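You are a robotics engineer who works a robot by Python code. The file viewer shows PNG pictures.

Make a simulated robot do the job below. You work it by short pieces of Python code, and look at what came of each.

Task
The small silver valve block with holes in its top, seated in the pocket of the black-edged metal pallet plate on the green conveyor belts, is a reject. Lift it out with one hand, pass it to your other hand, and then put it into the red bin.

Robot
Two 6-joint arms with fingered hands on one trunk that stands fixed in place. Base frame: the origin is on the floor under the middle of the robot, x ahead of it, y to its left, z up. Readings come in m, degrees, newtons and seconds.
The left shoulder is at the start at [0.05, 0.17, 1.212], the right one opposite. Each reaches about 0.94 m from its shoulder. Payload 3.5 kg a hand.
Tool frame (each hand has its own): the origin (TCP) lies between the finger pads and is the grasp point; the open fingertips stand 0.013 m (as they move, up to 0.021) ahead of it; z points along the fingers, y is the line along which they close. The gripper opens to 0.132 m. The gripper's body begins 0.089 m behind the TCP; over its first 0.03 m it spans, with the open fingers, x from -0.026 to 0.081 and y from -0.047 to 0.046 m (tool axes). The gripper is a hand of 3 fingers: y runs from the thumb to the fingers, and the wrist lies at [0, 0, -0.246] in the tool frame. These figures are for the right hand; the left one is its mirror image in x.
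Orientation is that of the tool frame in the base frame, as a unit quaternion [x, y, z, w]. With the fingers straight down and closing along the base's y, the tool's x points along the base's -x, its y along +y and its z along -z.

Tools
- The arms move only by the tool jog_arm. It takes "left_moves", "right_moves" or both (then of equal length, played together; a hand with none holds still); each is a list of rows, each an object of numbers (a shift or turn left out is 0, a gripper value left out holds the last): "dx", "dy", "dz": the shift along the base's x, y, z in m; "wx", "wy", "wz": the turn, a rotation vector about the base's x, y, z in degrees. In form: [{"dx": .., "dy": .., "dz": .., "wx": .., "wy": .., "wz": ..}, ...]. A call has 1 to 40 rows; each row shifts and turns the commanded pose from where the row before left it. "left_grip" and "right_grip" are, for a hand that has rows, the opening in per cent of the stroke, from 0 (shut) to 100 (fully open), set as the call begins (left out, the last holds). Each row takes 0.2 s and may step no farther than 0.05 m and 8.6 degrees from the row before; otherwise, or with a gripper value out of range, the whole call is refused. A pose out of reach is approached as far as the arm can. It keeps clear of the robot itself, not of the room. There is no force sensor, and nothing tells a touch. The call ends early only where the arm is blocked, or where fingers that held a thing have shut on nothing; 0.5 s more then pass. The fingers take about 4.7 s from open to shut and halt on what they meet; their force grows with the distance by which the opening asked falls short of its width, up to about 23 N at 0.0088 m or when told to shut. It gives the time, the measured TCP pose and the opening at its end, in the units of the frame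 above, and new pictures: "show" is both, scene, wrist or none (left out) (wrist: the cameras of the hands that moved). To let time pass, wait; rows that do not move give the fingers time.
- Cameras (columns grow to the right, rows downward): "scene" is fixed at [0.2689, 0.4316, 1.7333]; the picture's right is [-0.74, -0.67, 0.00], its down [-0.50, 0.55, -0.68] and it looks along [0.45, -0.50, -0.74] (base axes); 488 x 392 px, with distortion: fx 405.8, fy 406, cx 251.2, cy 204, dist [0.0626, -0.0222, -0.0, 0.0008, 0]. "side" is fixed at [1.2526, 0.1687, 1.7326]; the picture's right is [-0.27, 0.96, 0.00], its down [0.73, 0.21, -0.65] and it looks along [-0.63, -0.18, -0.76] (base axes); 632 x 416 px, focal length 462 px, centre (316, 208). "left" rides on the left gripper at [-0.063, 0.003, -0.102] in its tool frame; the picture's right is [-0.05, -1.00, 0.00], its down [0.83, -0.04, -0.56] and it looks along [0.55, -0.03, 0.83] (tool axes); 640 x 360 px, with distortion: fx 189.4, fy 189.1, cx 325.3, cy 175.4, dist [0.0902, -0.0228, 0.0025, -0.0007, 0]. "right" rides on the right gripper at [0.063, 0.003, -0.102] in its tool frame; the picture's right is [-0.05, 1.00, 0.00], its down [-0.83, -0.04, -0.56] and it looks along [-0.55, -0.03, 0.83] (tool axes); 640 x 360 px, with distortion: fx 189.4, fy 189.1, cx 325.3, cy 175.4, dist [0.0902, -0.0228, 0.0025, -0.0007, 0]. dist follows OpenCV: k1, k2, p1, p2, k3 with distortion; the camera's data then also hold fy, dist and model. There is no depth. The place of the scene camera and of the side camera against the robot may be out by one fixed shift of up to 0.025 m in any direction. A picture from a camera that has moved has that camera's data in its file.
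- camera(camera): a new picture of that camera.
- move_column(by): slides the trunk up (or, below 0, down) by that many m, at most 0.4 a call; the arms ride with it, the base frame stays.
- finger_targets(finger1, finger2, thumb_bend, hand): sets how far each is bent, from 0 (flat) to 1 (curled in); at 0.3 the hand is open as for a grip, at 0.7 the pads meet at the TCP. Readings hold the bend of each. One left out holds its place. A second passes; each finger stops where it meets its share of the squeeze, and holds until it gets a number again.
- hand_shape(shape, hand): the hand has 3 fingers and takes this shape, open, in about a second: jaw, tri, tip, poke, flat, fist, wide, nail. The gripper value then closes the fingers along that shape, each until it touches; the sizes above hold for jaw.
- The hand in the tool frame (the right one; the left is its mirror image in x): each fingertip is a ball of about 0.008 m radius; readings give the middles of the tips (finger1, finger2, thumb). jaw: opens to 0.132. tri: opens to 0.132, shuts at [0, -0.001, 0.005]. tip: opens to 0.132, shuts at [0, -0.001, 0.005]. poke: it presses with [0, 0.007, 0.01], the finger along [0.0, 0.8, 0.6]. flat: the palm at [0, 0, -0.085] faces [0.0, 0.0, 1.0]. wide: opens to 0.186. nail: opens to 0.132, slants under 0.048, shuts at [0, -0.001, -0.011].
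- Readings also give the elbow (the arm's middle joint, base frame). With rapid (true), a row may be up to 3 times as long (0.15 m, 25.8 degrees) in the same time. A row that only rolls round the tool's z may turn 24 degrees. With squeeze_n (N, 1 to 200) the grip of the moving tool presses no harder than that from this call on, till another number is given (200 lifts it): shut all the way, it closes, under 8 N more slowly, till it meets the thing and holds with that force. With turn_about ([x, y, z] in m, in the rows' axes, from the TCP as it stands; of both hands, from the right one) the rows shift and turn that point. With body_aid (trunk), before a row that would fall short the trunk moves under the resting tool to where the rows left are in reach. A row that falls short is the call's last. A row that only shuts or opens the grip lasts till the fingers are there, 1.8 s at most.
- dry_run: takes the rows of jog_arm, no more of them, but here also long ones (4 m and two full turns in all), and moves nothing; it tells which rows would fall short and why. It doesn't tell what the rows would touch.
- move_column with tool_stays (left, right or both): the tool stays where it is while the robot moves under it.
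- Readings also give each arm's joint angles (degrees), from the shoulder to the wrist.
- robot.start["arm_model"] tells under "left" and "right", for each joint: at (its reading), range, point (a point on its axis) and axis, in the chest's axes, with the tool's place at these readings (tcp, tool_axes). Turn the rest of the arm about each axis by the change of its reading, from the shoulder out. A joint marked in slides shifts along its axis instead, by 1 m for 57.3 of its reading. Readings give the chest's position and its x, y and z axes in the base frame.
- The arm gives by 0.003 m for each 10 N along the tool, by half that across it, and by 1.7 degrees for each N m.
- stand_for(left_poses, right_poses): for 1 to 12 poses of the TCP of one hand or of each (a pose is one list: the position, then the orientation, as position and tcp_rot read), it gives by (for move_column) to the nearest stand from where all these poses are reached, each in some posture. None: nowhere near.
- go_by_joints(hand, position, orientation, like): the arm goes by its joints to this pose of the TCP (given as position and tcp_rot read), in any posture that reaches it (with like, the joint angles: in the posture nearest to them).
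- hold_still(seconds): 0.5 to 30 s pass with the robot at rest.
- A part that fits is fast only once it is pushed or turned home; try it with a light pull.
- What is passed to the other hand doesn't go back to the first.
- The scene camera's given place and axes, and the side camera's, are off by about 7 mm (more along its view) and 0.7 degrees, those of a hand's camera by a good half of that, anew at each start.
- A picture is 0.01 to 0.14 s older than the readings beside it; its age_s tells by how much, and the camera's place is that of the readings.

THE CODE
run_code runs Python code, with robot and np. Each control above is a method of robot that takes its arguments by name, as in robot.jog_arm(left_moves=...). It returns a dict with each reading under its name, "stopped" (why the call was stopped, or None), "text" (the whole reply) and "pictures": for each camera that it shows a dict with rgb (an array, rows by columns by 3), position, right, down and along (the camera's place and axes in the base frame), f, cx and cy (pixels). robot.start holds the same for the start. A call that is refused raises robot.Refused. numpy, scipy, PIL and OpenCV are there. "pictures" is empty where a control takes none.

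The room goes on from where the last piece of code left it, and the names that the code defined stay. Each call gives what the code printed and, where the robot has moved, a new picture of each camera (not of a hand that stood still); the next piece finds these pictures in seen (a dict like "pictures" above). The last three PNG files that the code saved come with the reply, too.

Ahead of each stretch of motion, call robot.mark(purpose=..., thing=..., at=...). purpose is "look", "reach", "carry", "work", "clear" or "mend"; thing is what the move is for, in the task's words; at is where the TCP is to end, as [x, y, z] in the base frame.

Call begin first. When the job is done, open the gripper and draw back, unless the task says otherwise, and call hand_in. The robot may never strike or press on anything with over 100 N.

Request:
begin()

```text
The code runs in /workdir/runs/start0.
clock: 0.0
left_position: [0.6084, 0.2137, 1.2197]
left_tcp_rot: [-0.001, 1.0, 0.0, 0.0]
left_width: 0.1317
left_shape: jaw
left_bend: [0.3, 0.3, 0.3]
left_fingertips: [[-0.0119, 0.0745, 0.0047], [0.0116, 0.0743, 0.0048], [0.0001, -0.0751, 0.0044]]
left_joint angles: [4.5, 114.6, 0.0, 11.2, 0.0, -114.5, 85.5]
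left_elbow: [0.5155, 0.2052, 1.4268]
right_position: [0.5827, -0.3014, 1.2216]
right_tcp_rot: [0.0, 1.0, -0.001, 0.001]
right_width: 0.1318
right_shape: jaw
right_bend: [0.3, 0.3, 0.3]
right_fingertips: [[0.012, 0.074, 0.0061], [-0.0127, 0.0735, 0.0062], [-0.0006, -0.0747, 0.0043]]
right_joint angles: [13.9, 115.0, 0.0, 10.6, 0.0, -115.0, -103.9]
right_elbow: [0.4955, -0.2793, 1.4245]
trunk travel left (down, up): [-0.697, 0.013]
chest position: [-0.0005, -0.0003, 1.2109]
chest axes: [[1.0, -0.0002, -0.0002], [0.0002, 1.0, 0.0001], [0.0002, -0.0001, 1.0]]
at 0 s; pictures: scene, right, left, side
```

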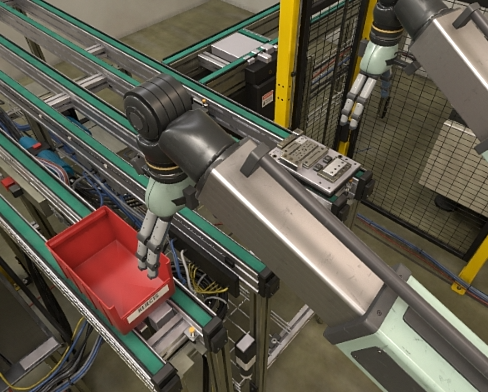

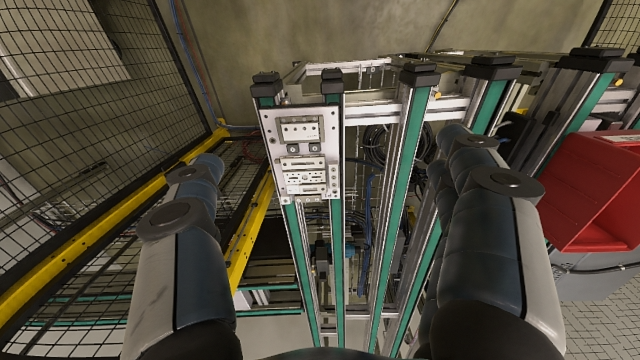

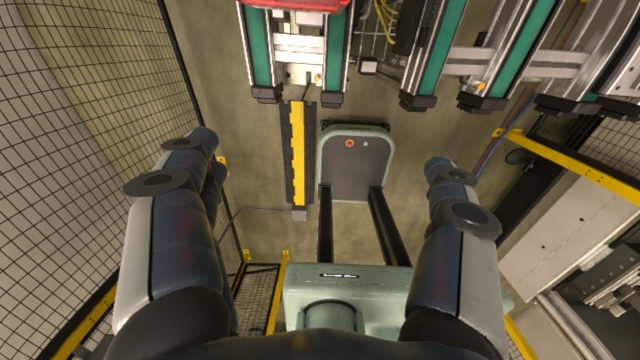

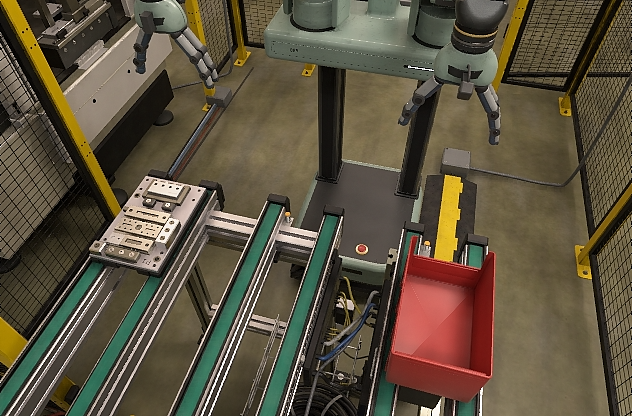

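```python
from PIL import Image
import cv2, json
S=robot.start
print(S.keys())
for k,v in S['pictures'].items():
    print(k,{a:(b if a!='rgb' else b.shape) for a,b in v.items()})
print(S['arm_model'])
def crop(p,box,s,name):
    im=Image.fromarray(p['rgb']).crop(box); im=im.resize((im.width*s,im.height*s),Image.BICUBIC); im.save(name)
P=S['pictures']
crop(P['right'],(240,80,370,220),7,'a.png')
crop(P['side'],(80,160,230,290),7,'b.png')
crop(P['scene'],(255,115,385,215),8,'c.png')
```

```text
dict_keys(['stopped', 'text', 'clock', 'left_position', 'left_tcp_rot', 'left_width', 'left_shape', 'left_bend', 'left_fingertips', 'left_joint angles', 'left_elbow', 'right_position', 'right_tcp_rot', 'right_width', 'right_shape', 'right_bend', 'right_fingertips', 'right_joint angles', 'right_elbow', 'trunk travel left (down, up)', 'chest position', 'chest axes', 'pictures', 'arm_model'])
scene {'position': array([0.2689, 0.4316, 1.7333]), 'right': array([-0.7403, -0.6723,  0.    ]), 'down': array([-0.4953,  0.5454, -0.6762]), 'along': array([ 0.4546, -0.5006, -0.7367]), 'f': 405.8, 'cx': 251.2, 'cy': 204.0, 'fy': 406.0, 'dist': array([ 0.0626, -0.0222, -0.    ,  0.0008,  0.    ]), 'model': 'radial', 'age_s': 0.018, 'rgb': (392, 488, 3)}
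right {'position': array([ 0.5202, -0.2981,  1.3221]), 'right': array([ 0.0534,  0.9985, -0.0013]), 'down': array([ 0.8301, -0.0436,  0.5559]), 'along': array([ 0.5551, -0.0307, -0.8312]), 'f': 189.4, 'cx': 325.3, 'cy': 175.4, 'fy': 189.1, 'dist': array([ 0.0902, -0.0228,  0.0025, -0.0007,  0.    ]), 'model': 'radial', 'age_s': 0.045, 'rgb': (360, 640, 3)}
left {'position': array([0.6713, 0.2168, 1.3224]), 'right': array([ 5.120e-02, -9.987e-01, -4.000e-04]), 'down': array([-0.8303, -0.0428,  0.5556]), 'along': array([-0.5549, -0.0282, -0.8314]), 'f': 189.4, 'cx': 325.3, 'cy': 175.4, 'fy': 189.1, 'dist': array([ 0.0902, -0.0228,  0.0025, -0.0007,  0.    ]), 'model': 'radial', 'age_s': 0.021, 'rgb': (360, 640, 3)}
side {'position': array([1.2526, 0.1687, 1.7326]), 'right': array([-0.2712,  0.9625,  0.    ]), 'down': array([ 0.7308,  0.2059, -0.6507]), 'along': array([-0.6264, -0.1765, -0.7593]), 'f': 461.6, 'cx': 316.0, 'cy': 208.0, 'age_s': 0.024, 'rgb': (416, 632, 3)}
{'left': {'at': [4.48, 114.57, 0.01, 11.16, 0.02, -114.55, 85.51], 'range': [[-107.0, 107.0], [38.0, 138.0], [0.0, 0.0], [0.0, 16.0], [-164.0, 164.0], [-115.0, 115.0], [-172.0, 172.0]], 'point': [[0.0498, 0.1701, -0.1293], [0.0497, 0.1701, 0.0007], [0.3217, 0.1915, 0.1255], [0.5164, 0.2067, 0.2148], [0.5164, 0.2067, 0.2148], [0.6071, 0.2138, 0.2564], [0.6071, 0.2138, 0.1914]], 'axis': [[-0.0002, 0.0001, 1.0], [0.0781, -0.9969, 0.0001], [0.0, 0.0, 0.0], [0.9066, 0.0711, 0.4159], [-0.9066, -0.0711, -0.4159], [0.078, -0.997, 0.0004], [-0.0006, 0.0003, 1.0]], 'slides': [False, False, False, True, False, False, False], 'tcp': [0.6072, 0.2138, 0.0101], 'tool_axes': [[-1.0, 0.0002, -0.0006], [0.0002, 1.0, -0.0003], [0.0006, -0.0003, -1.0]]}, 'right': {'at': [13.89, 114.96, 0.0, 10.62, 0.0, -114.96, -103.88], 'range':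 [[-107.0, 107.0], [38.0, 138.0], [0.0, 0.0], [0.0, 16.0], [-164.0, 164.0], [-115.0, 115.0], [-172.0, 172.0]], 'point': [[0.0498, -0.1699, -0.1293], [0.0497, -0.1699, 0.0007], [0.3137, -0.2352, 0.1274], [0.4945, -0.2799, 0.2142], [0.4945, -0.2799, 0.2142], [0.5825, -0.3016, 0.2564], [0.5825, -0.3016, 0.1914]], 'axis': [[0.0002, -0.0001, -1.0], [-0.2401, -0.9708, 0.0], [0.0, 0.0, 0.0], [0.88, -0.2176, 0.4223], [0.88, -0.2176, 0.4223], [-0.24, -0.9708, 0.0], [0.0003, -0.0001, -1.0]], 'slides': [False, False, False, True, False, False, False], 'tcp': [0.5826, -0.3016, 0.01], 'tool_axes': [[-1.0, 0.0002, -0.0003], [0.0002, 1.0, -0.0001], [0.0003, -0.0001, -1.0]]}}
at 0 s; pictures: a.png, b.png, c.png
```

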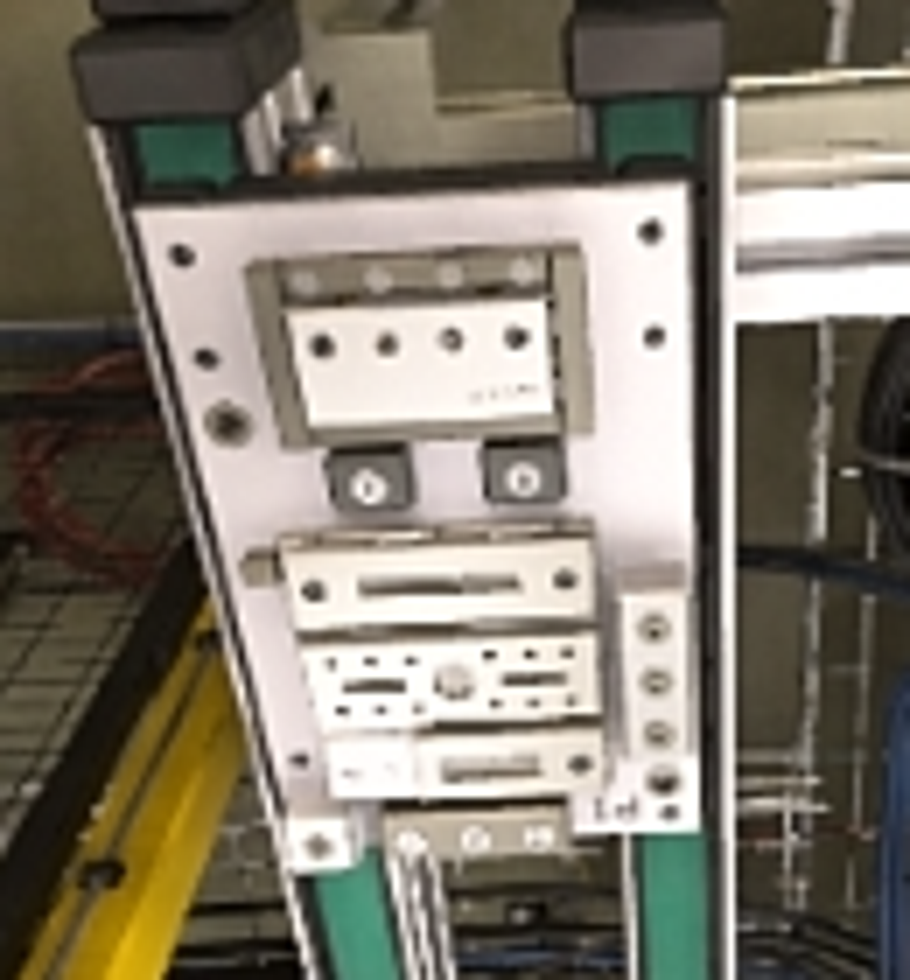

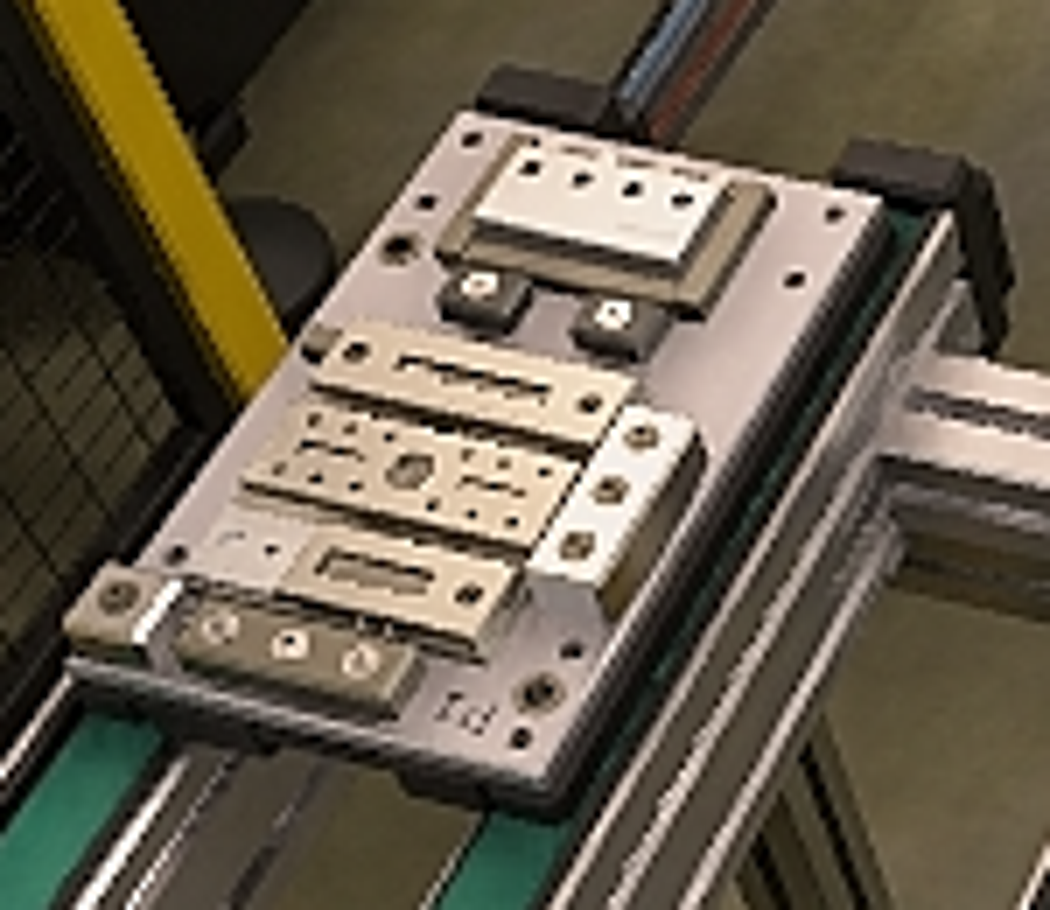

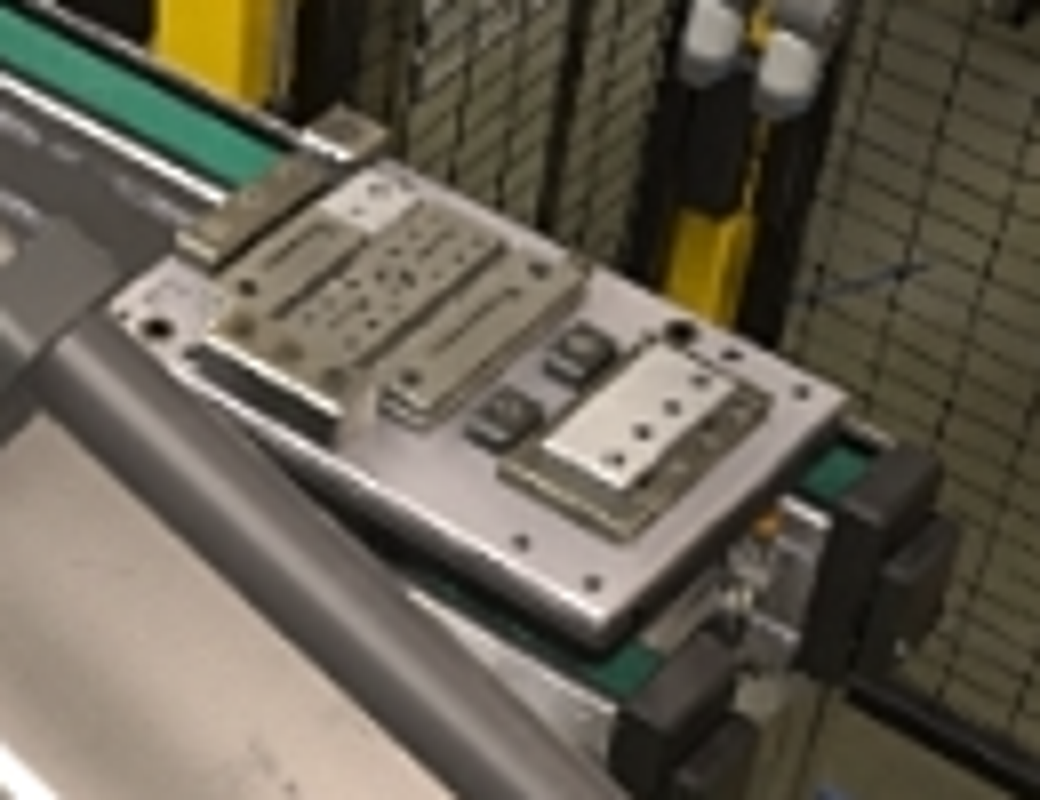

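```python
from scipy.spatial.transform import Rotation as R
np.set_printoptions(precision=4,suppress=True,linewidth=150)
def KD(p):
    return np.array([[p['f'],0,p['cx']],[0,p.get('fy',p['f']),p['cy']],[0,0,1.]]), np.array(p.get('dist',np.zeros(5)),float)
def ray(p,uv):
    K,D=KD(p)
    n=cv2.undistortPointsIter(np.array([[uv]],float),K,D,None,None,(3,100,1e-9))[0,0]
    d=n[0]*np.array(p['right'])+n[1]*np.array(p['down'])+np.array(p['along'])
    return np.array(p['position']),d/np.linalg.norm(d)
def proj(p,X):
    K,D=KD(p); X=np.atleast_2d(X)
    c=(X-p['position'])@np.array([p['right'],p['down'],p['along']]).T
    return cv2.projectPoints(c,np.zeros(3),np.zeros(3),K,D)[0][:,0]
def tri(rs):
    A=sum(np.eye(3)-np.outer(d,d) for o,d in rs); b=sum((np.eye(3)-np.outer(d,d))@o for o,d in rs)
    X=np.linalg.solve(A,b)
    return X,np.array([np.linalg.norm(np.cross(X-o,d)) for o,d in rs])
def onz(r,z):
    o,d=r; return o+d*(z-o[2])/d[2]
def un(uv,o,s): return (o[0]+(uv[0]+.5)/s-.5,o[1]+(uv[1]+.5)/s-.5)
pts={
'h1':((322,346),(531,167),(702,381)),
'h2':((387,343),(581,178),(672,407)),
'h3':((451,340),(631,189),(642,432)),
'h4':((516,337),(682,200),(614,459)),
'c1':((287,308),(525,143),(735,380)),
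'c2':((547,298),(728,180),(620,490)),
'c3':((553,413),(681,262),(541,447)),
'c4':((309,427),(474,214),(660,342)),
'p1':((181,254),(471,139),(802,391)),
'p2':((206,357),(427,202),(732,355)),
'p3':((228,424),(399,246),(680,331)),
'p4':((651,231),(834,213),(592,582)),
'p5':((654,336),(795,279),(521,542)),
'k1':((247,262),(505,140),(775,402)),
'k2':((582,245),(772,190),(632,530)),
'k3':((593,432),(703,306),(500,462)),
's1':((369,487),(479,285),(580,343)),
's2':((521,479),(614,313),(505,410)),
}
for k,(a,b,c) in pts.items():
    rs=[ray(P['right'],un(a,(240,80),7)),ray(P['side'],un(b,(80,160),7)),ray(P['scene'],un(c,(255,115),8))]
    print(k,*tri(rs),tri(rs[:2])[0],tri(rs[1:])[0],tri(rs[::2])[0])
crop(P['side'],(370,220,520,416),5,'a.png')
crop(P['scene'],(30,190,200,350),6,'b.png')
crop(P['right'],(500,110,640,270),6,'c.png')
```

```text
h1 [ 0.6518 -0.3804  0.9684] [0.0063 0.0015 0.0069] [ 0.6473 -0.3835  0.9645] [ 0.6561 -0.3758  0.9737] [ 0.6533 -0.3816  0.9647]
h2 [ 0.6519 -0.3624  0.9682] [0.0064 0.0016 0.007 ] [ 0.6472 -0.3655  0.9645] [ 0.6562 -0.3578  0.9737] [ 0.6536 -0.3637  0.9642]
h3 [ 0.652  -0.3446  0.9682] [0.0065 0.0016 0.0072] [ 0.6472 -0.3476  0.9644] [ 0.6564 -0.3398  0.974 ] [ 0.6537 -0.3458  0.9642]
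h4 [ 0.6517 -0.3267  0.968 ] [0.0062 0.0014 0.0068] [ 0.6472 -0.3294  0.9645] [ 0.6559 -0.3223  0.9735] [ 0.6533 -0.3277  0.9644]
c1 [ 0.6422 -0.3878  0.9685] [0.0076 0.0012 0.0079] [ 0.6368 -0.3916  0.9631] [ 0.6474 -0.3827  0.9746] [ 0.643  -0.3884  0.9664]
c2 [ 0.6409 -0.3162  0.9685] [0.0063 0.002  0.0075] [ 0.636  -0.3192  0.9655] [ 0.6451 -0.3107  0.9746] [ 0.6437 -0.3183  0.9626]
c3 [ 0.6749 -0.3174  0.9654] [0.0061 0.0017 0.007 ] [ 0.6703 -0.32    0.962 ] [ 0.6787 -0.3118  0.9718] [ 0.678  -0.3197  0.9599]
c4 [ 0.6752 -0.3885  0.9676] [0.0059 0.0015 0.0065] [ 0.671  -0.3914  0.9641] [ 0.6791 -0.3839  0.973 ] [ 0.6774 -0.3904  0.963 ]
p1 [ 0.6311 -0.4187  0.9507] [0.0069 0.0016 0.0072] [ 0.6262 -0.4226  0.9456] [ 0.6359 -0.4141  0.9558] [ 0.6316 -0.4188  0.949 ]
p2 [ 0.6607 -0.4189  0.9498] [0.0068 0.0015 0.0072] [ 0.656  -0.4226  0.9451] [ 0.6653 -0.4141  0.9555] [ 0.662  -0.42    0.9467]
p3 [ 0.6815 -0.417   0.9503] [0.007  0.0019 0.0075] [ 0.6768 -0.4207  0.9459] [ 0.6861 -0.4119  0.9565] [ 0.6836 -0.4188  0.9457]
p4 [ 0.6302 -0.2877  0.9513] [0.0067 0.0011 0.0073] [ 0.6251 -0.2903  0.9469] [ 0.6347 -0.2827  0.9574] [ 0.6316 -0.2887  0.9482]
p5 [ 0.6598 -0.2878  0.9504] [0.0064 0.0013 0.0071] [ 0.655  -0.2903  0.9463] [ 0.664  -0.2829  0.9567] [ 0.6617 -0.2891  0.9467]
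k1 [ 0.6328 -0.4013  0.9562] [0.0071 0.0033 0.0068] [ 0.6282 -0.4049  0.9518] [ 0.6376 -0.3986  0.9606] [ 0.6322 -0.3993  0.9563]
k2 [ 0.631  -0.3078  0.9593] [0.0066 0.0003 0.0066] [ 0.6263 -0.31    0.9536] [ 0.6356 -0.3039  0.9645] [ 0.6308 -0.3077  0.9598]
k3 [ 0.6844 -0.3068  0.9587] [0.0061 0.0013 0.0067] [ 0.6801 -0.3091  0.9547] [ 0.6883 -0.3017  0.9651] [ 0.6867 -0.3086  0.9549]
s1 [ 0.6984 -0.3755  0.9616] [0.0066 0.002  0.0075] [ 0.6937 -0.3787  0.958 ] [ 0.7025 -0.3703  0.968 ] [ 0.7016 -0.378   0.9555]
s2 [ 0.6976 -0.3292  0.9612] [0.0063 0.0021 0.0074] [ 0.6929 -0.3321  0.9582] [ 0.7014 -0.3238  0.9678] [ 0.7012 -0.3316  0.9547]
at 0 s; pictures: a.png, b.png, c.png
```

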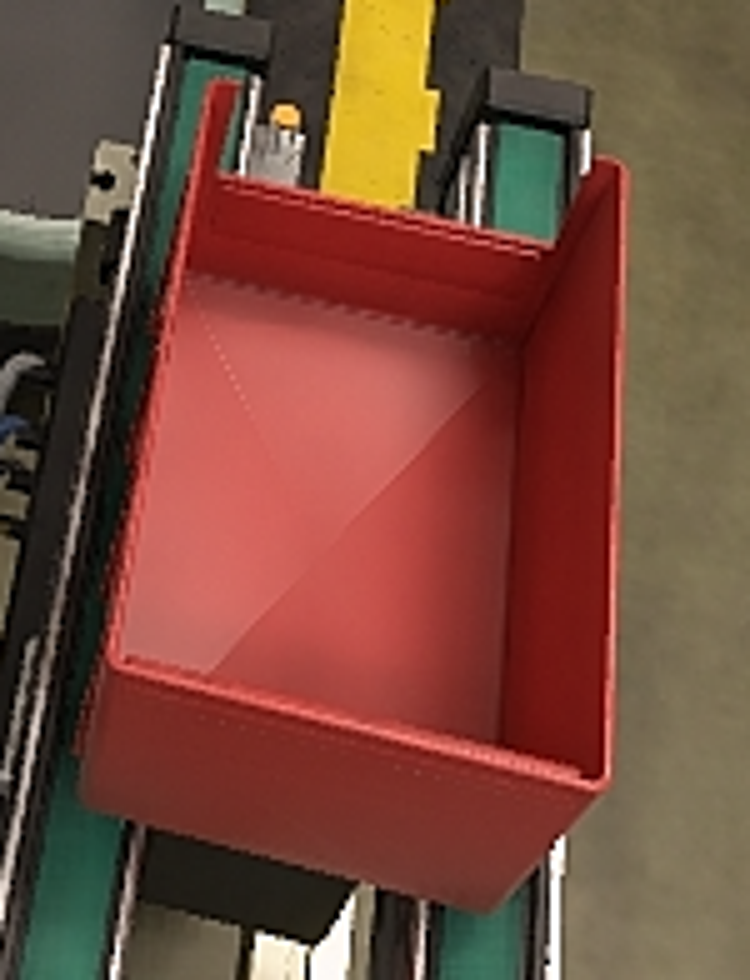

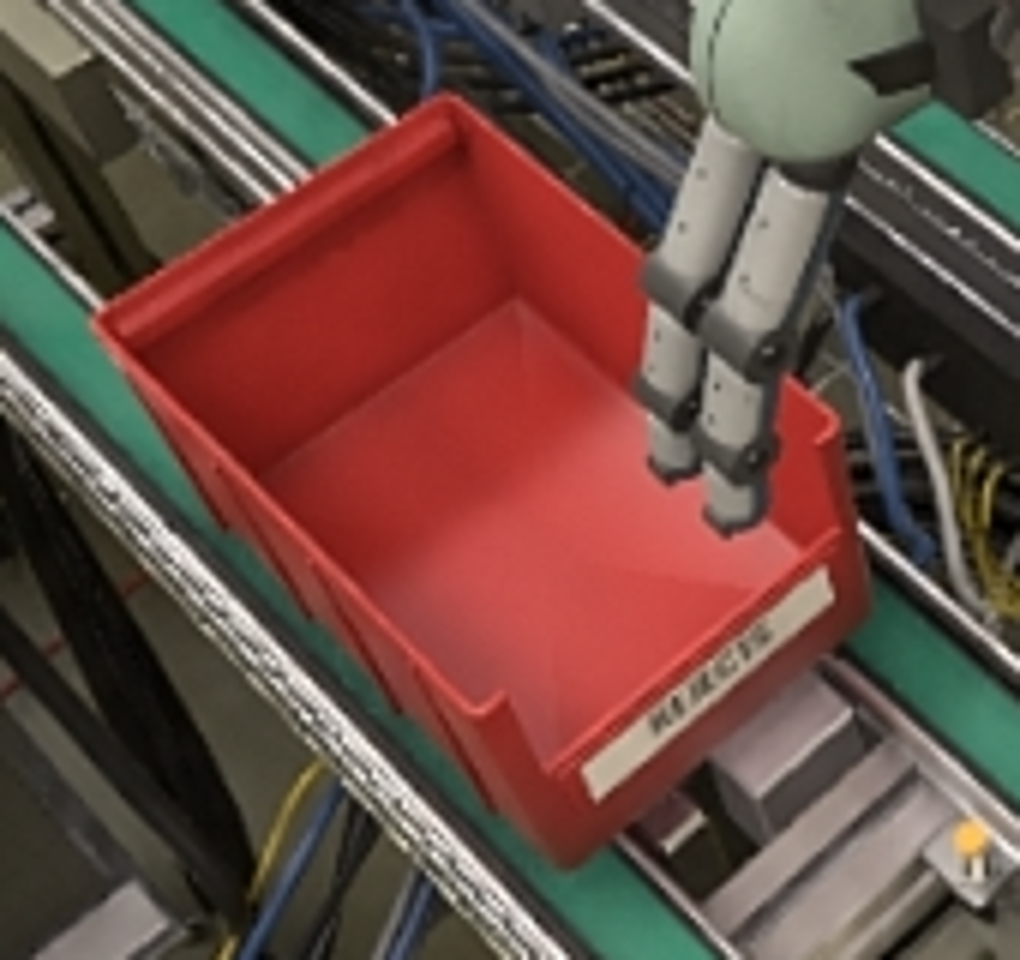

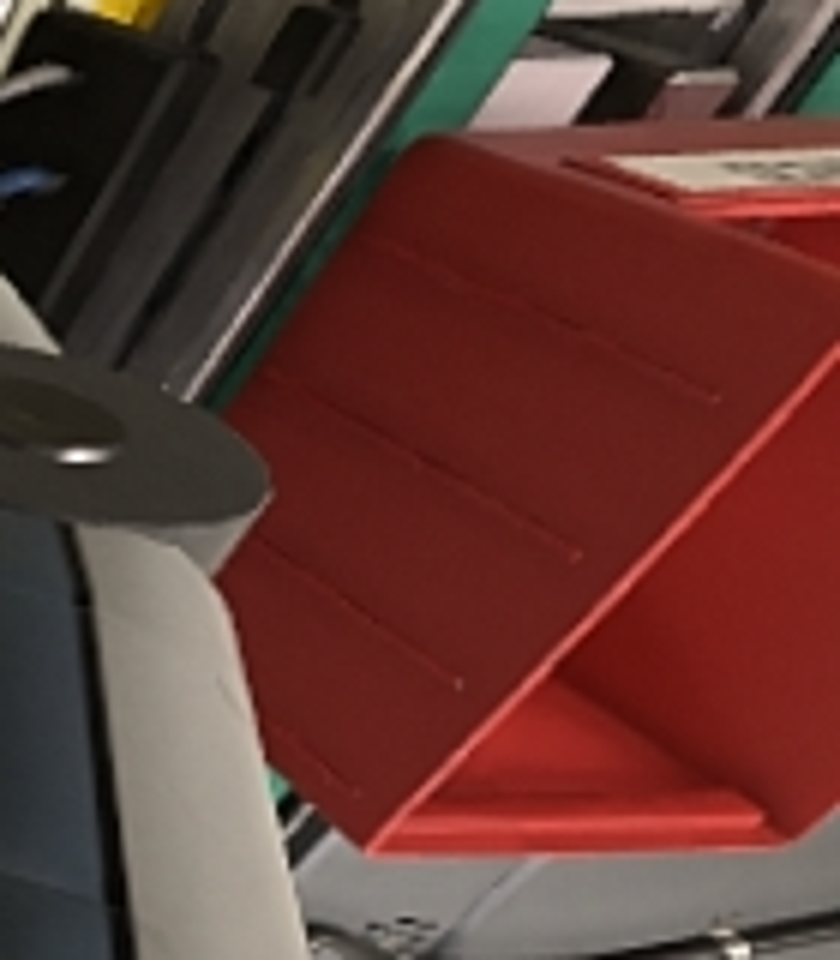

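```python
bp={'rear_top_R':((112,662),(447,92),(368,853)),
'rear_top_L':((605,785),(93,320),(797,845)),
'front_top_R':((213,80),(836,420),None),
'front_top_L':((625,163),(472,718),None),
'lip_R':((218,178),(836,530),None),
'lip_L':((553,250),(552,772),None),
'floor_front_R':((187,272),None,None),
'bot_front_R':(None,(870,612),(420,140)),
}
for k,(a,b,c) in bp.items():
    rs=[]
    if a: rs.append(ray(P['side'],un(a,(370,220),5)))
    if b: rs.append(ray(P['scene'],un(b,(30,190),6)))
    if c: rs.append(ray(P['right'],un(c,(500,110),6)))
    if len(rs)>1: print(k,*tri(rs))
for z in (0.93,0.94):
    print(z,[onz(ray(P['side'],un(a,(370,220),5)),z) for a in [(187,272),(520,343),(82,803),(490,912)]],[onz(ray(P['scene'],un(a,(30,190),6)),z) for a in [(517,298),(258,475),(565,868),(870,612)]])
def tipsW(r,h):
    return np.array(r[h+'_position'])+R.from_quat(r[h+'_tcp_rot']).apply(np.array(r[h+'_fingertips']))
from PIL import ImageDraw
def over(p,X,box,s,name,rad=3,lines=None):
    im=Image.fromarray(p['rgb']).crop(box); im=im.resize((im.width*s,im.height*s),Image.BICUBIC); d=ImageDraw.Draw(im)
    f=lambda X:(proj(p,np.array(X,float))-np.array(box[:2])+.5)*s-.5
    if X is not None:
        for u,v in f(X): d.ellipse([u-rad,v-rad,u+rad,v+rad],outline=(0,255,255))
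    for L in lines or []:
        d.line([tuple(q) for q in f(L)],fill=(0,255,0))
    im.save(name)
T=np.vstack([tipsW(S,'left'),tipsW(S,'right')])
over(P['side'],T,(110,0,520,170),3,'a.png')
over(P['scene'],T,(110,30,420,300),4,'b.png')
```

```text
rear_top_R [0.9361 0.1967 1.0441] [0.005  0.0056 0.004 ]
rear_top_L [0.9346 0.3421 1.0458] [0.0073 0.0069 0.004 ]
front_top_R [0.7086 0.1969 1.0547] [0.0029 0.0029]
front_top_L [0.7064 0.342  1.0554] [0.0045 0.0045]
lip_R [0.7097 0.2075 0.9979] [0.0035 0.0035]
lip_L [0.7083 0.33   0.9985] [0.0067 0.0067]
bot_front_R [0.7112 0.196  0.9236] [0.0046 0.0046]
0.93 [array([0.7108, 0.2089, 0.93  ]), array([0.7079, 0.3416, 0.93  ]), array([0.9363, 0.2058, 0.93  ]), array([0.9353, 0.3444, 0.93  ])] [array([0.9332, 0.1987, 0.93  ]), array([0.9345, 0.3154, 0.93  ]), array([0.7144, 0.3315, 0.93  ]), array([0.7129, 0.1974, 0.93  ])]
0.94 [array([0.7176, 0.2084, 0.94  ]), array([0.7147, 0.3394, 0.94  ]), array([0.9402, 0.2053, 0.94  ]), array([0.9392, 0.3423, 0.94  ])] [array([0.9249, 0.2016, 0.94  ]), array([0.9262, 0.3168, 0.94  ]), array([0.7088, 0.3327, 0.94  ]), array([0.7074, 0.2003, 0.94  ])]
at 0 s; pictures: a.png, b.png
```

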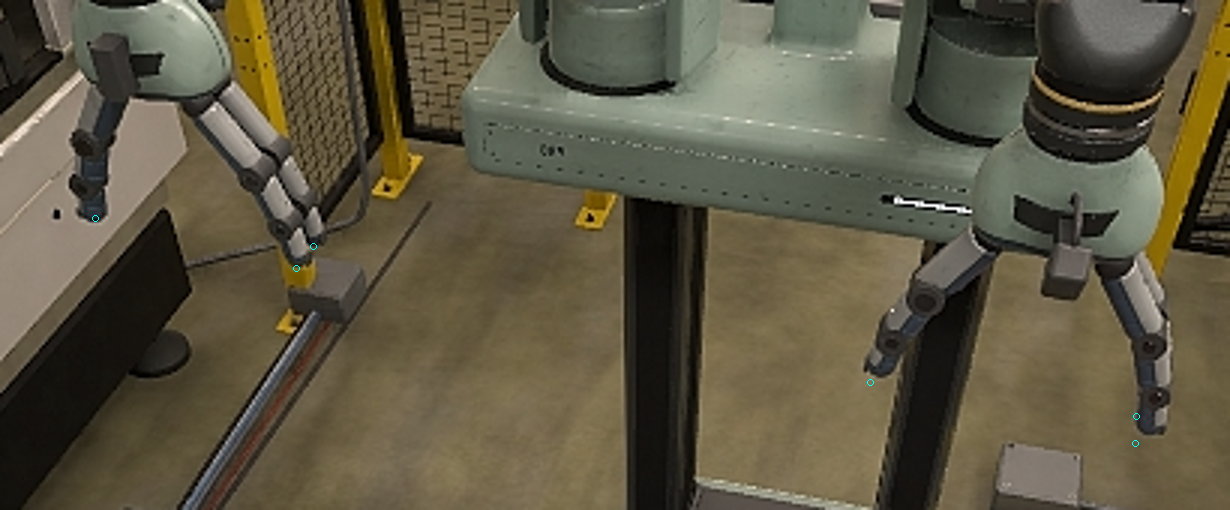

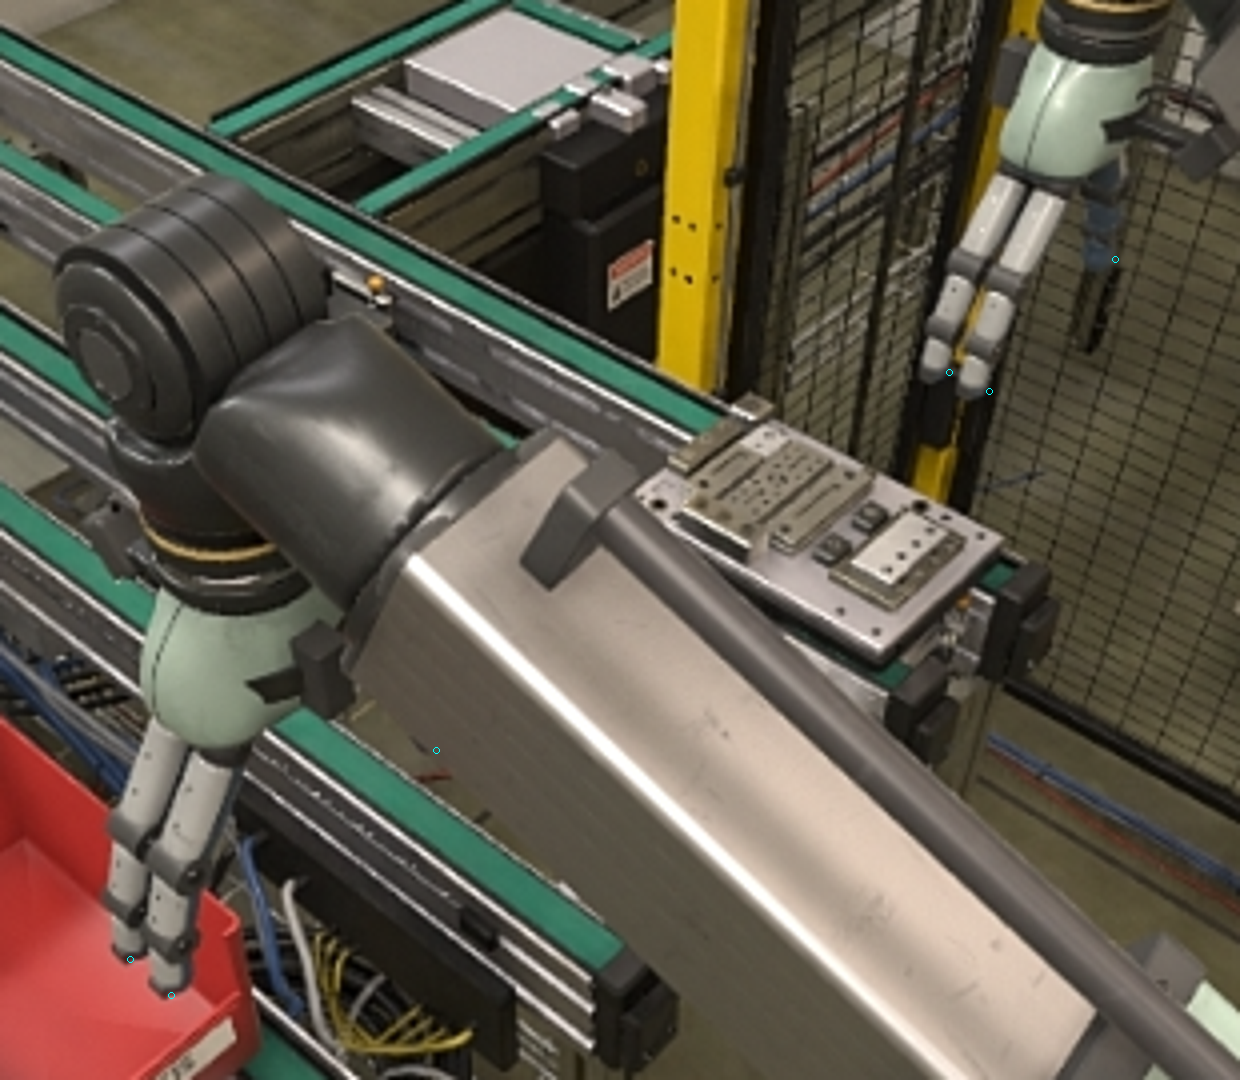

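```python
def avg(cam,n=6):
    ps=[robot.camera(camera=cam)['pictures'][cam] for _ in range(n)]
    p=dict(ps[-1]); p['rgb']=np.mean([q['rgb'] for q in ps],0).round().astype(np.uint8); return p
P0={c:avg(c) for c in ('side','scene','right','left')}
def crop(p,box,s,name,g=1.0):
    a=(255*(p['rgb']/255.)**g).astype(np.uint8)
    im=Image.fromarray(a).crop(box); im=im.resize((im.width*s,im.height*s),Image.LANCZOS); im.save(name)
crop(P0['right'],(270,105,335,160),16,'a.png')
crop(P0['side'],(135,170,200,218),16,'b.png')
crop(P0['scene'],(305,148,365,195),16,'c.png')
```

```text
at 0 s; pictures: a.png, b.png, c.png
```

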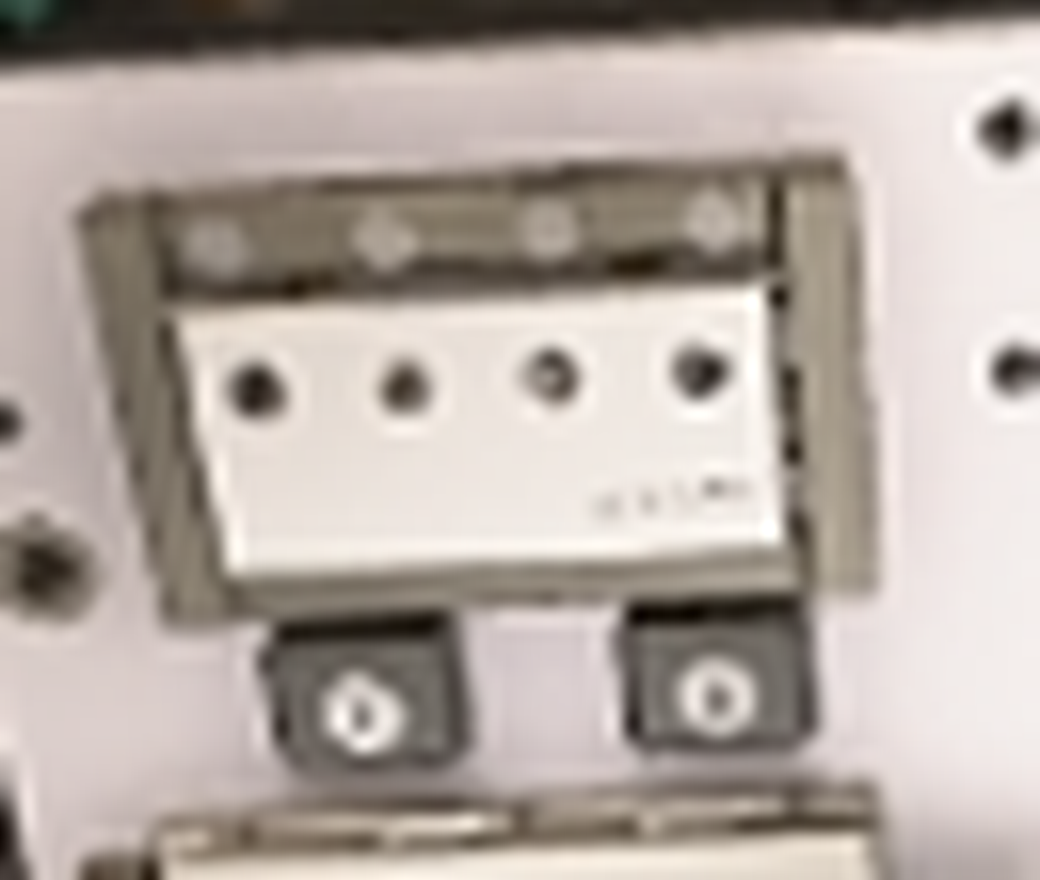

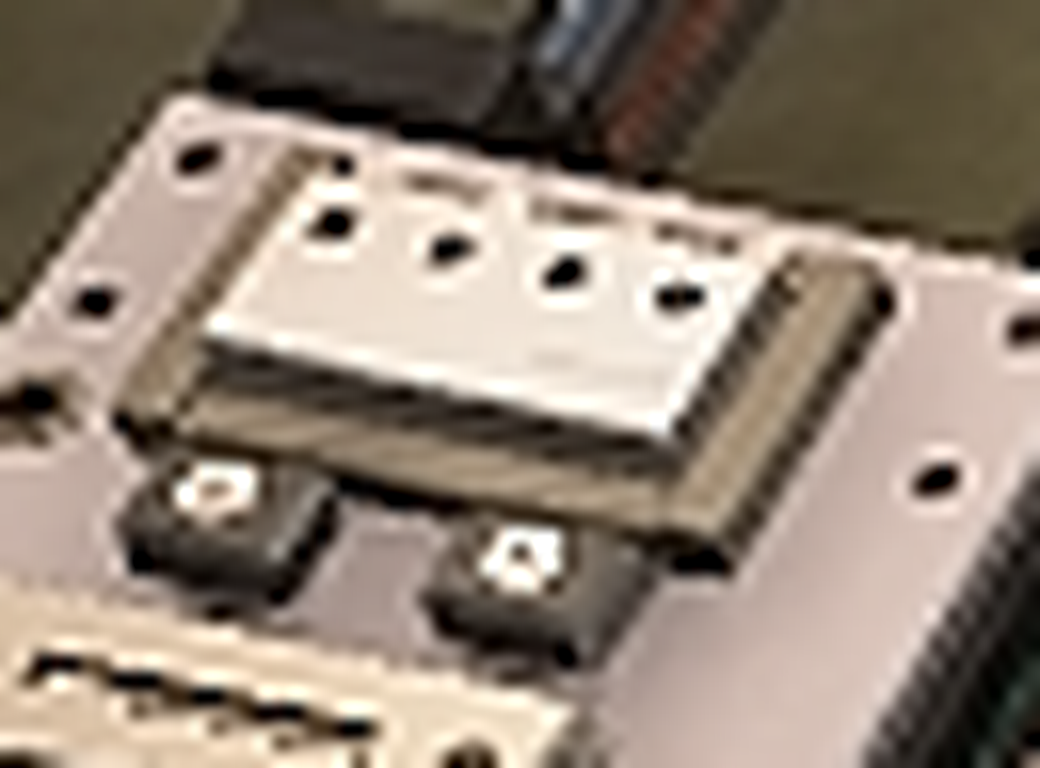

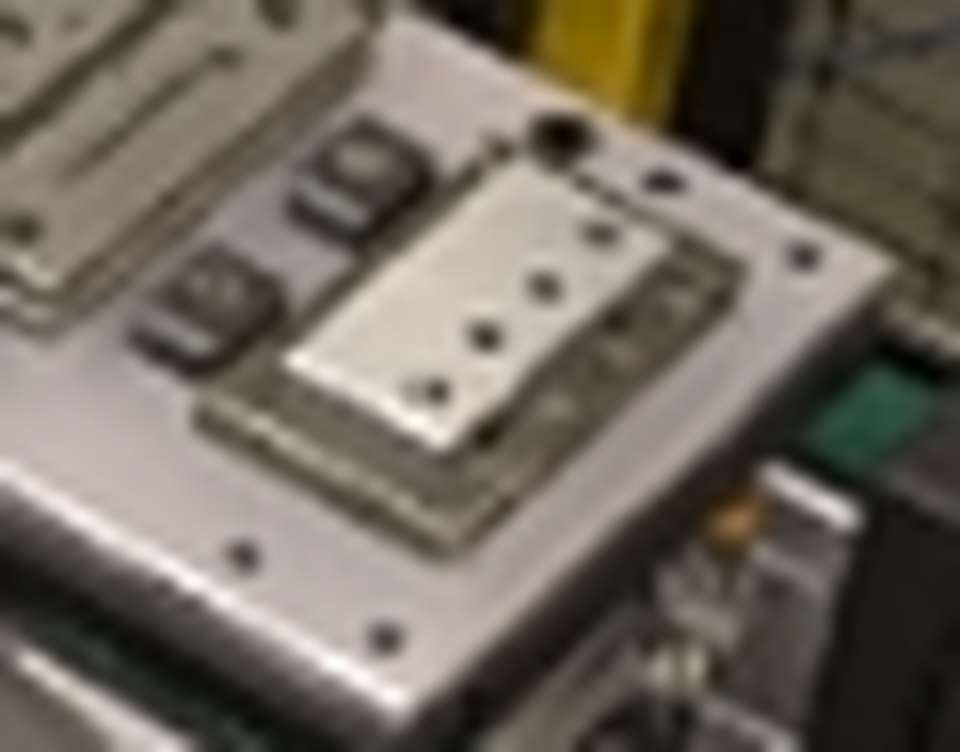

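```python
from scipy.optimize import least_squares
def adj(p,e,toolR=None):
    q=dict(p); t=e[:3]; w=e[3:]
    if toolR is not None: t=toolR.apply(t); w=toolR.apply(w)
    Q=R.from_rotvec(w)
    q['position']=np.array(p['position'])+t
    for k in('right','down','along'): q[k]=Q.apply(np.array(p[k]))
    return q
views={'r0':(P['right'],'right',R.from_quat(S['right_tcp_rot'])),'side':(P['side'],'side',None),'scene':(P['scene'],'scene',None),'l0':(P['left'],'left',R.from_quat(S['left_tcp_rot']))}
obs=[]
for k,(a,b,c) in pts.items():
    sg=0.3 if k[0] in 'hp' else 0.8
    obs+=[(k,'r0',un(a,(240,80),7),sg),(k,'side',un(b,(80,160),7),sg),(k,'scene',un(c,(255,115),8),sg)]
for k,(a,b,c) in bp.items():
    if sum(x is not None for x in (a,b,c))<2: continue
    if a: obs.append((k,'side',un(a,(370,220),5),1.))
    if b: obs.append((k,'scene',un(b,(30,190),6),1.))
    if c: obs.append((k,'r0',un(c,(500,110),6),1.))
known=[(T[2],'side',un((878,367),(110,0),3),1.5),(T[0],'side',un((1151,424),(110,0),3),1.5),(T[5],'side',un((93,209),(110,0),3),1.5),(T[4],'side',un((299,256),(110,0),3),1.5),
(T[0],'scene',un((127,946),(110,30),4),1.5),(T[1],'scene',un((169,980),(110,30),4),1.5),(T[4],'scene',un((933,370),(110,30),4),1.5),(T[3],'scene',un((972,387),(110,30),4),1.5),(T[5],'scene',un((1098,258),(110,30),4),1.5)]
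cams=['right','left','side','scene']
def BA():
    names=sorted({o[0] for o in obs})
    X0=np.array([tri([ray(views[v][0],uv) for k,v,uv,s in obs if k==n])[0] for n in names])
    def unpack(x):
        E={c:x[6*i:6*i+6].copy() for i,c in enumerate(cams)}
        for c in('side','scene'): E[c][:3]+=x[24:27]
        return E,dict(zip(names,x[27:].reshape(-1,3)))
    def res(x):
        E,X=unpack(x); r=[]
        for v,(p,c,Q) in views.items():
            o=[(X[k],uv,s) for k,vv,uv,s in obs if vv==v]+[(Y,uv,s) for Y,vv,uv,s in known if vv==v]
            if not o: continue
            r.append(((proj(adj(p,E[c],Q),np.array([a[0] for a in o]))-np.array([a[1] for a in o]))/np.array([a[2] for a in o])[:,None]).ravel())
        sg=np.r_[[.0025]*3,[.005]*3,[.0025]*3,[.005]*3,[.005]*3,[.008]*3,[.005]*3,[.008]*3,[.012]*3]
        return np.concatenate(r+[x[:27]/sg])
    s=least_squares(res,np.r_[np.zeros(27),X0.ravel()],x_scale=0.001)
    C=np.sqrt(np.diag(np.linalg.inv(s.jac.T@s.jac)))
    E,X=unpack(s.x); print('cost',s.cost,len(s.fun)-len(s.x))
    return E,X,dict(zip(names,C[27:].reshape(-1,3)))
E,X,C=BA()
print(E)
for k in X: print(k,X[k],C[k])
```

```text
cost 13.736350372772199 83
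{'right': array([-0.0028, -0.0007, -0.001 ,  0.0023, -0.0045, -0.0005]), 'left': array([-0.,  0., -0., -0., -0.,  0.]), 'side': array([-0.0089, -0.0026, -0.009 , -0.0065, -0.0095, -0.0018]), 'scene': array([-0.0113,  0.006 ,  0.0074,  0.002 , -0.0011, -0.0028])}
bot_front_R [0.7127 0.1982 0.9187] [0.0025 0.0024 0.0034]
c1 [ 0.6421 -0.3926  0.962 ] [0.002  0.0025 0.0032]
c2 [ 0.6415 -0.3203  0.9626] [0.0019 0.0022 0.003 ]
c3 [ 0.6756 -0.321   0.9605] [0.002  0.0022 0.003 ]
c4 [ 0.6757 -0.3925  0.9628] [0.002  0.0025 0.0031]
front_top_L [0.7074 0.3403 1.0424] [0.0023 0.002  0.003 ]
front_top_R [0.7094 0.1934 1.0429] [0.0023 0.0018 0.003 ]
h1 [ 0.6521 -0.3847  0.9627] [0.0017 0.0021 0.0025]
h2 [ 0.6523 -0.3666  0.9625] [0.0017 0.002  0.0025]
h3 [ 0.6524 -0.3486  0.9625] [0.0017 0.002  0.0024]
h4 [ 0.6523 -0.3306  0.9624] [0.0017 0.0019 0.0024]
k1 [ 0.6329 -0.406   0.9497] [0.002  0.0026 0.0033]
k2 [ 0.6314 -0.3115  0.9525] [0.0019 0.0022 0.0031]
k3 [ 0.6853 -0.3102  0.9538] [0.002  0.0022 0.003 ]
lip_L [0.7091 0.3283 0.9846] [0.0024 0.0021 0.0034]
lip_R [0.7102 0.2041 0.9849] [0.0024 0.0019 0.0034]
p1 [ 0.6311 -0.4239  0.9439] [0.0018 0.0023 0.0027]
p2 [ 0.6609 -0.4236  0.9441] [0.0018 0.0023 0.0027]
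p3 [ 0.6818 -0.4214  0.9453] [0.0018 0.0023 0.0026]
p4 [ 0.6307 -0.2915  0.9446] [0.0017 0.0018 0.0024]
p5 [ 0.6605 -0.2914  0.9447] [0.0017 0.0018 0.0024]
rear_top_L [0.937  0.3402 1.0436] [0.0024 0.0021 0.0032]
rear_top_R [0.9382 0.1945 1.0426] [0.0022 0.0019 0.0029]
s1 [ 0.6988 -0.3794  0.9573] [0.0021 0.0025 0.0031]
s2 [ 0.6982 -0.3328  0.957 ] [0.002  0.0023 0.003 ]
at 0 s; pictures: none, as the robot has not moved
```

```python
def rows_from(ps,Rs):
    out=[]
    for i in range(1,len(ps)):
        d=ps[i]-ps[i-1]; w=(Rs[i]*Rs[i-1].inv()).as_rotvec(degrees=True)
        out.append(dict(zip(('dx','dy','dz','wx','wy','wz'),[float(v) for v in (*d,*w)])))
    return out
def ease(n):
    t=np.linspace(0,1,n+1); return t*t*(3-2*t)
def bez(cp,s):
    cp=[np.array(c,float) for c in cp]
    while len(cp)>1: cp=[a*(1-s)+b*s for a,b in zip(cp[:-1],cp[1:])]
    return cp[0]
def path(cp,R0,R1,n,rend=1.0):
    w=(R1*R0.inv()).as_rotvec(); t=np.clip(np.linspace(0,1,n+1)/rend,0,1); sr=t*t*(3-2*t)
    return rows_from([bez(cp,s) for s in ease(n)],[R.from_rotvec(w*s)*R0 for s in sr])
def pose(r,h): return np.array(r[h+'_position']),R.from_quat(r[h+'_tcp_rot'])
DOWN=R.from_quat([0,1,0,0])
p0=np.array([0.5826,-0.3016,1.221]); pg=np.array([0.6587,-0.357,1.025])
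rows=path([p0,[pg[0],pg[1],1.13],pg],DOWN,DOWN,10)
print(robot.dry_run(right_moves=rows)['text'])
robot.mark(purpose='reach',thing='silver valve block',at=[0.6587,-0.357,0.973])
r1=robot.jog_arm(right_moves=rows,right_grip=70)
print(r1['text'])
P1={c:avg(c,4) for c in ('side','scene','right')}
crop(P1['right'],(200,40,450,220),5,'a.png')
crop(P1['side'],(100,90,240,230),7,'b.png')
crop(P1['scene'],(280,70,400,210),7,'c.png')
```

```text
every row is in reach
right fingertips at the last pose, as now bent (base frame): [[0.647, -0.283, 1.02], [0.671, -0.283, 1.02], [0.659, -0.432, 1.021]]
clock: 3.4
left_position: [0.6088, 0.2135, 1.2199]
left_tcp_rot: [-0.001, 1.0, 0.0, 0.0]
left_width: 0.1317
left_shape: jaw
left_bend: [0.3, 0.3, 0.3]
left_fingertips: [[-0.0119, 0.0745, 0.0047], [0.0116, 0.0743, 0.0048], [0.0001, -0.0751, 0.0044]]
left_joint angles: [4.4, 114.6, 0.0, 11.2, 0.0, -114.6, 85.5]
left_elbow: [0.5155, 0.2052, 1.4268]
right_position: [0.6599, -0.3576, 1.026]
right_tcp_rot: [0.0, 1.0, -0.001, 0.001]
right_width: 0.0907
right_shape: jaw
right_bend: [0.42, 0.42, 0.43]
right_fingertips: [[0.0121, 0.0543, 0.0046], [-0.0114, 0.0545, 0.0059], [0.0, -0.0547, 0.004]]
right_joint angles: [17.0, 95.5, 0.0, 12.6, 0.0, -95.5, -107.0]
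right_elbow: [0.5642, -0.3296, 1.2641]
right joints allow a turn about the tool's z of: [280.0, -60.0]
trunk travel left (down, up): [-0.697, 0.013]
chest position: [-0.0004, -0.0004, 1.2109]
chest axes: [[1.0, 0.0, -0.0003], [0.0, 1.0, 0.0002], [0.0003, -0.0002, 1.0]]
at 3 s; pictures: scene, right, side, a.png, b.png, c.png
```

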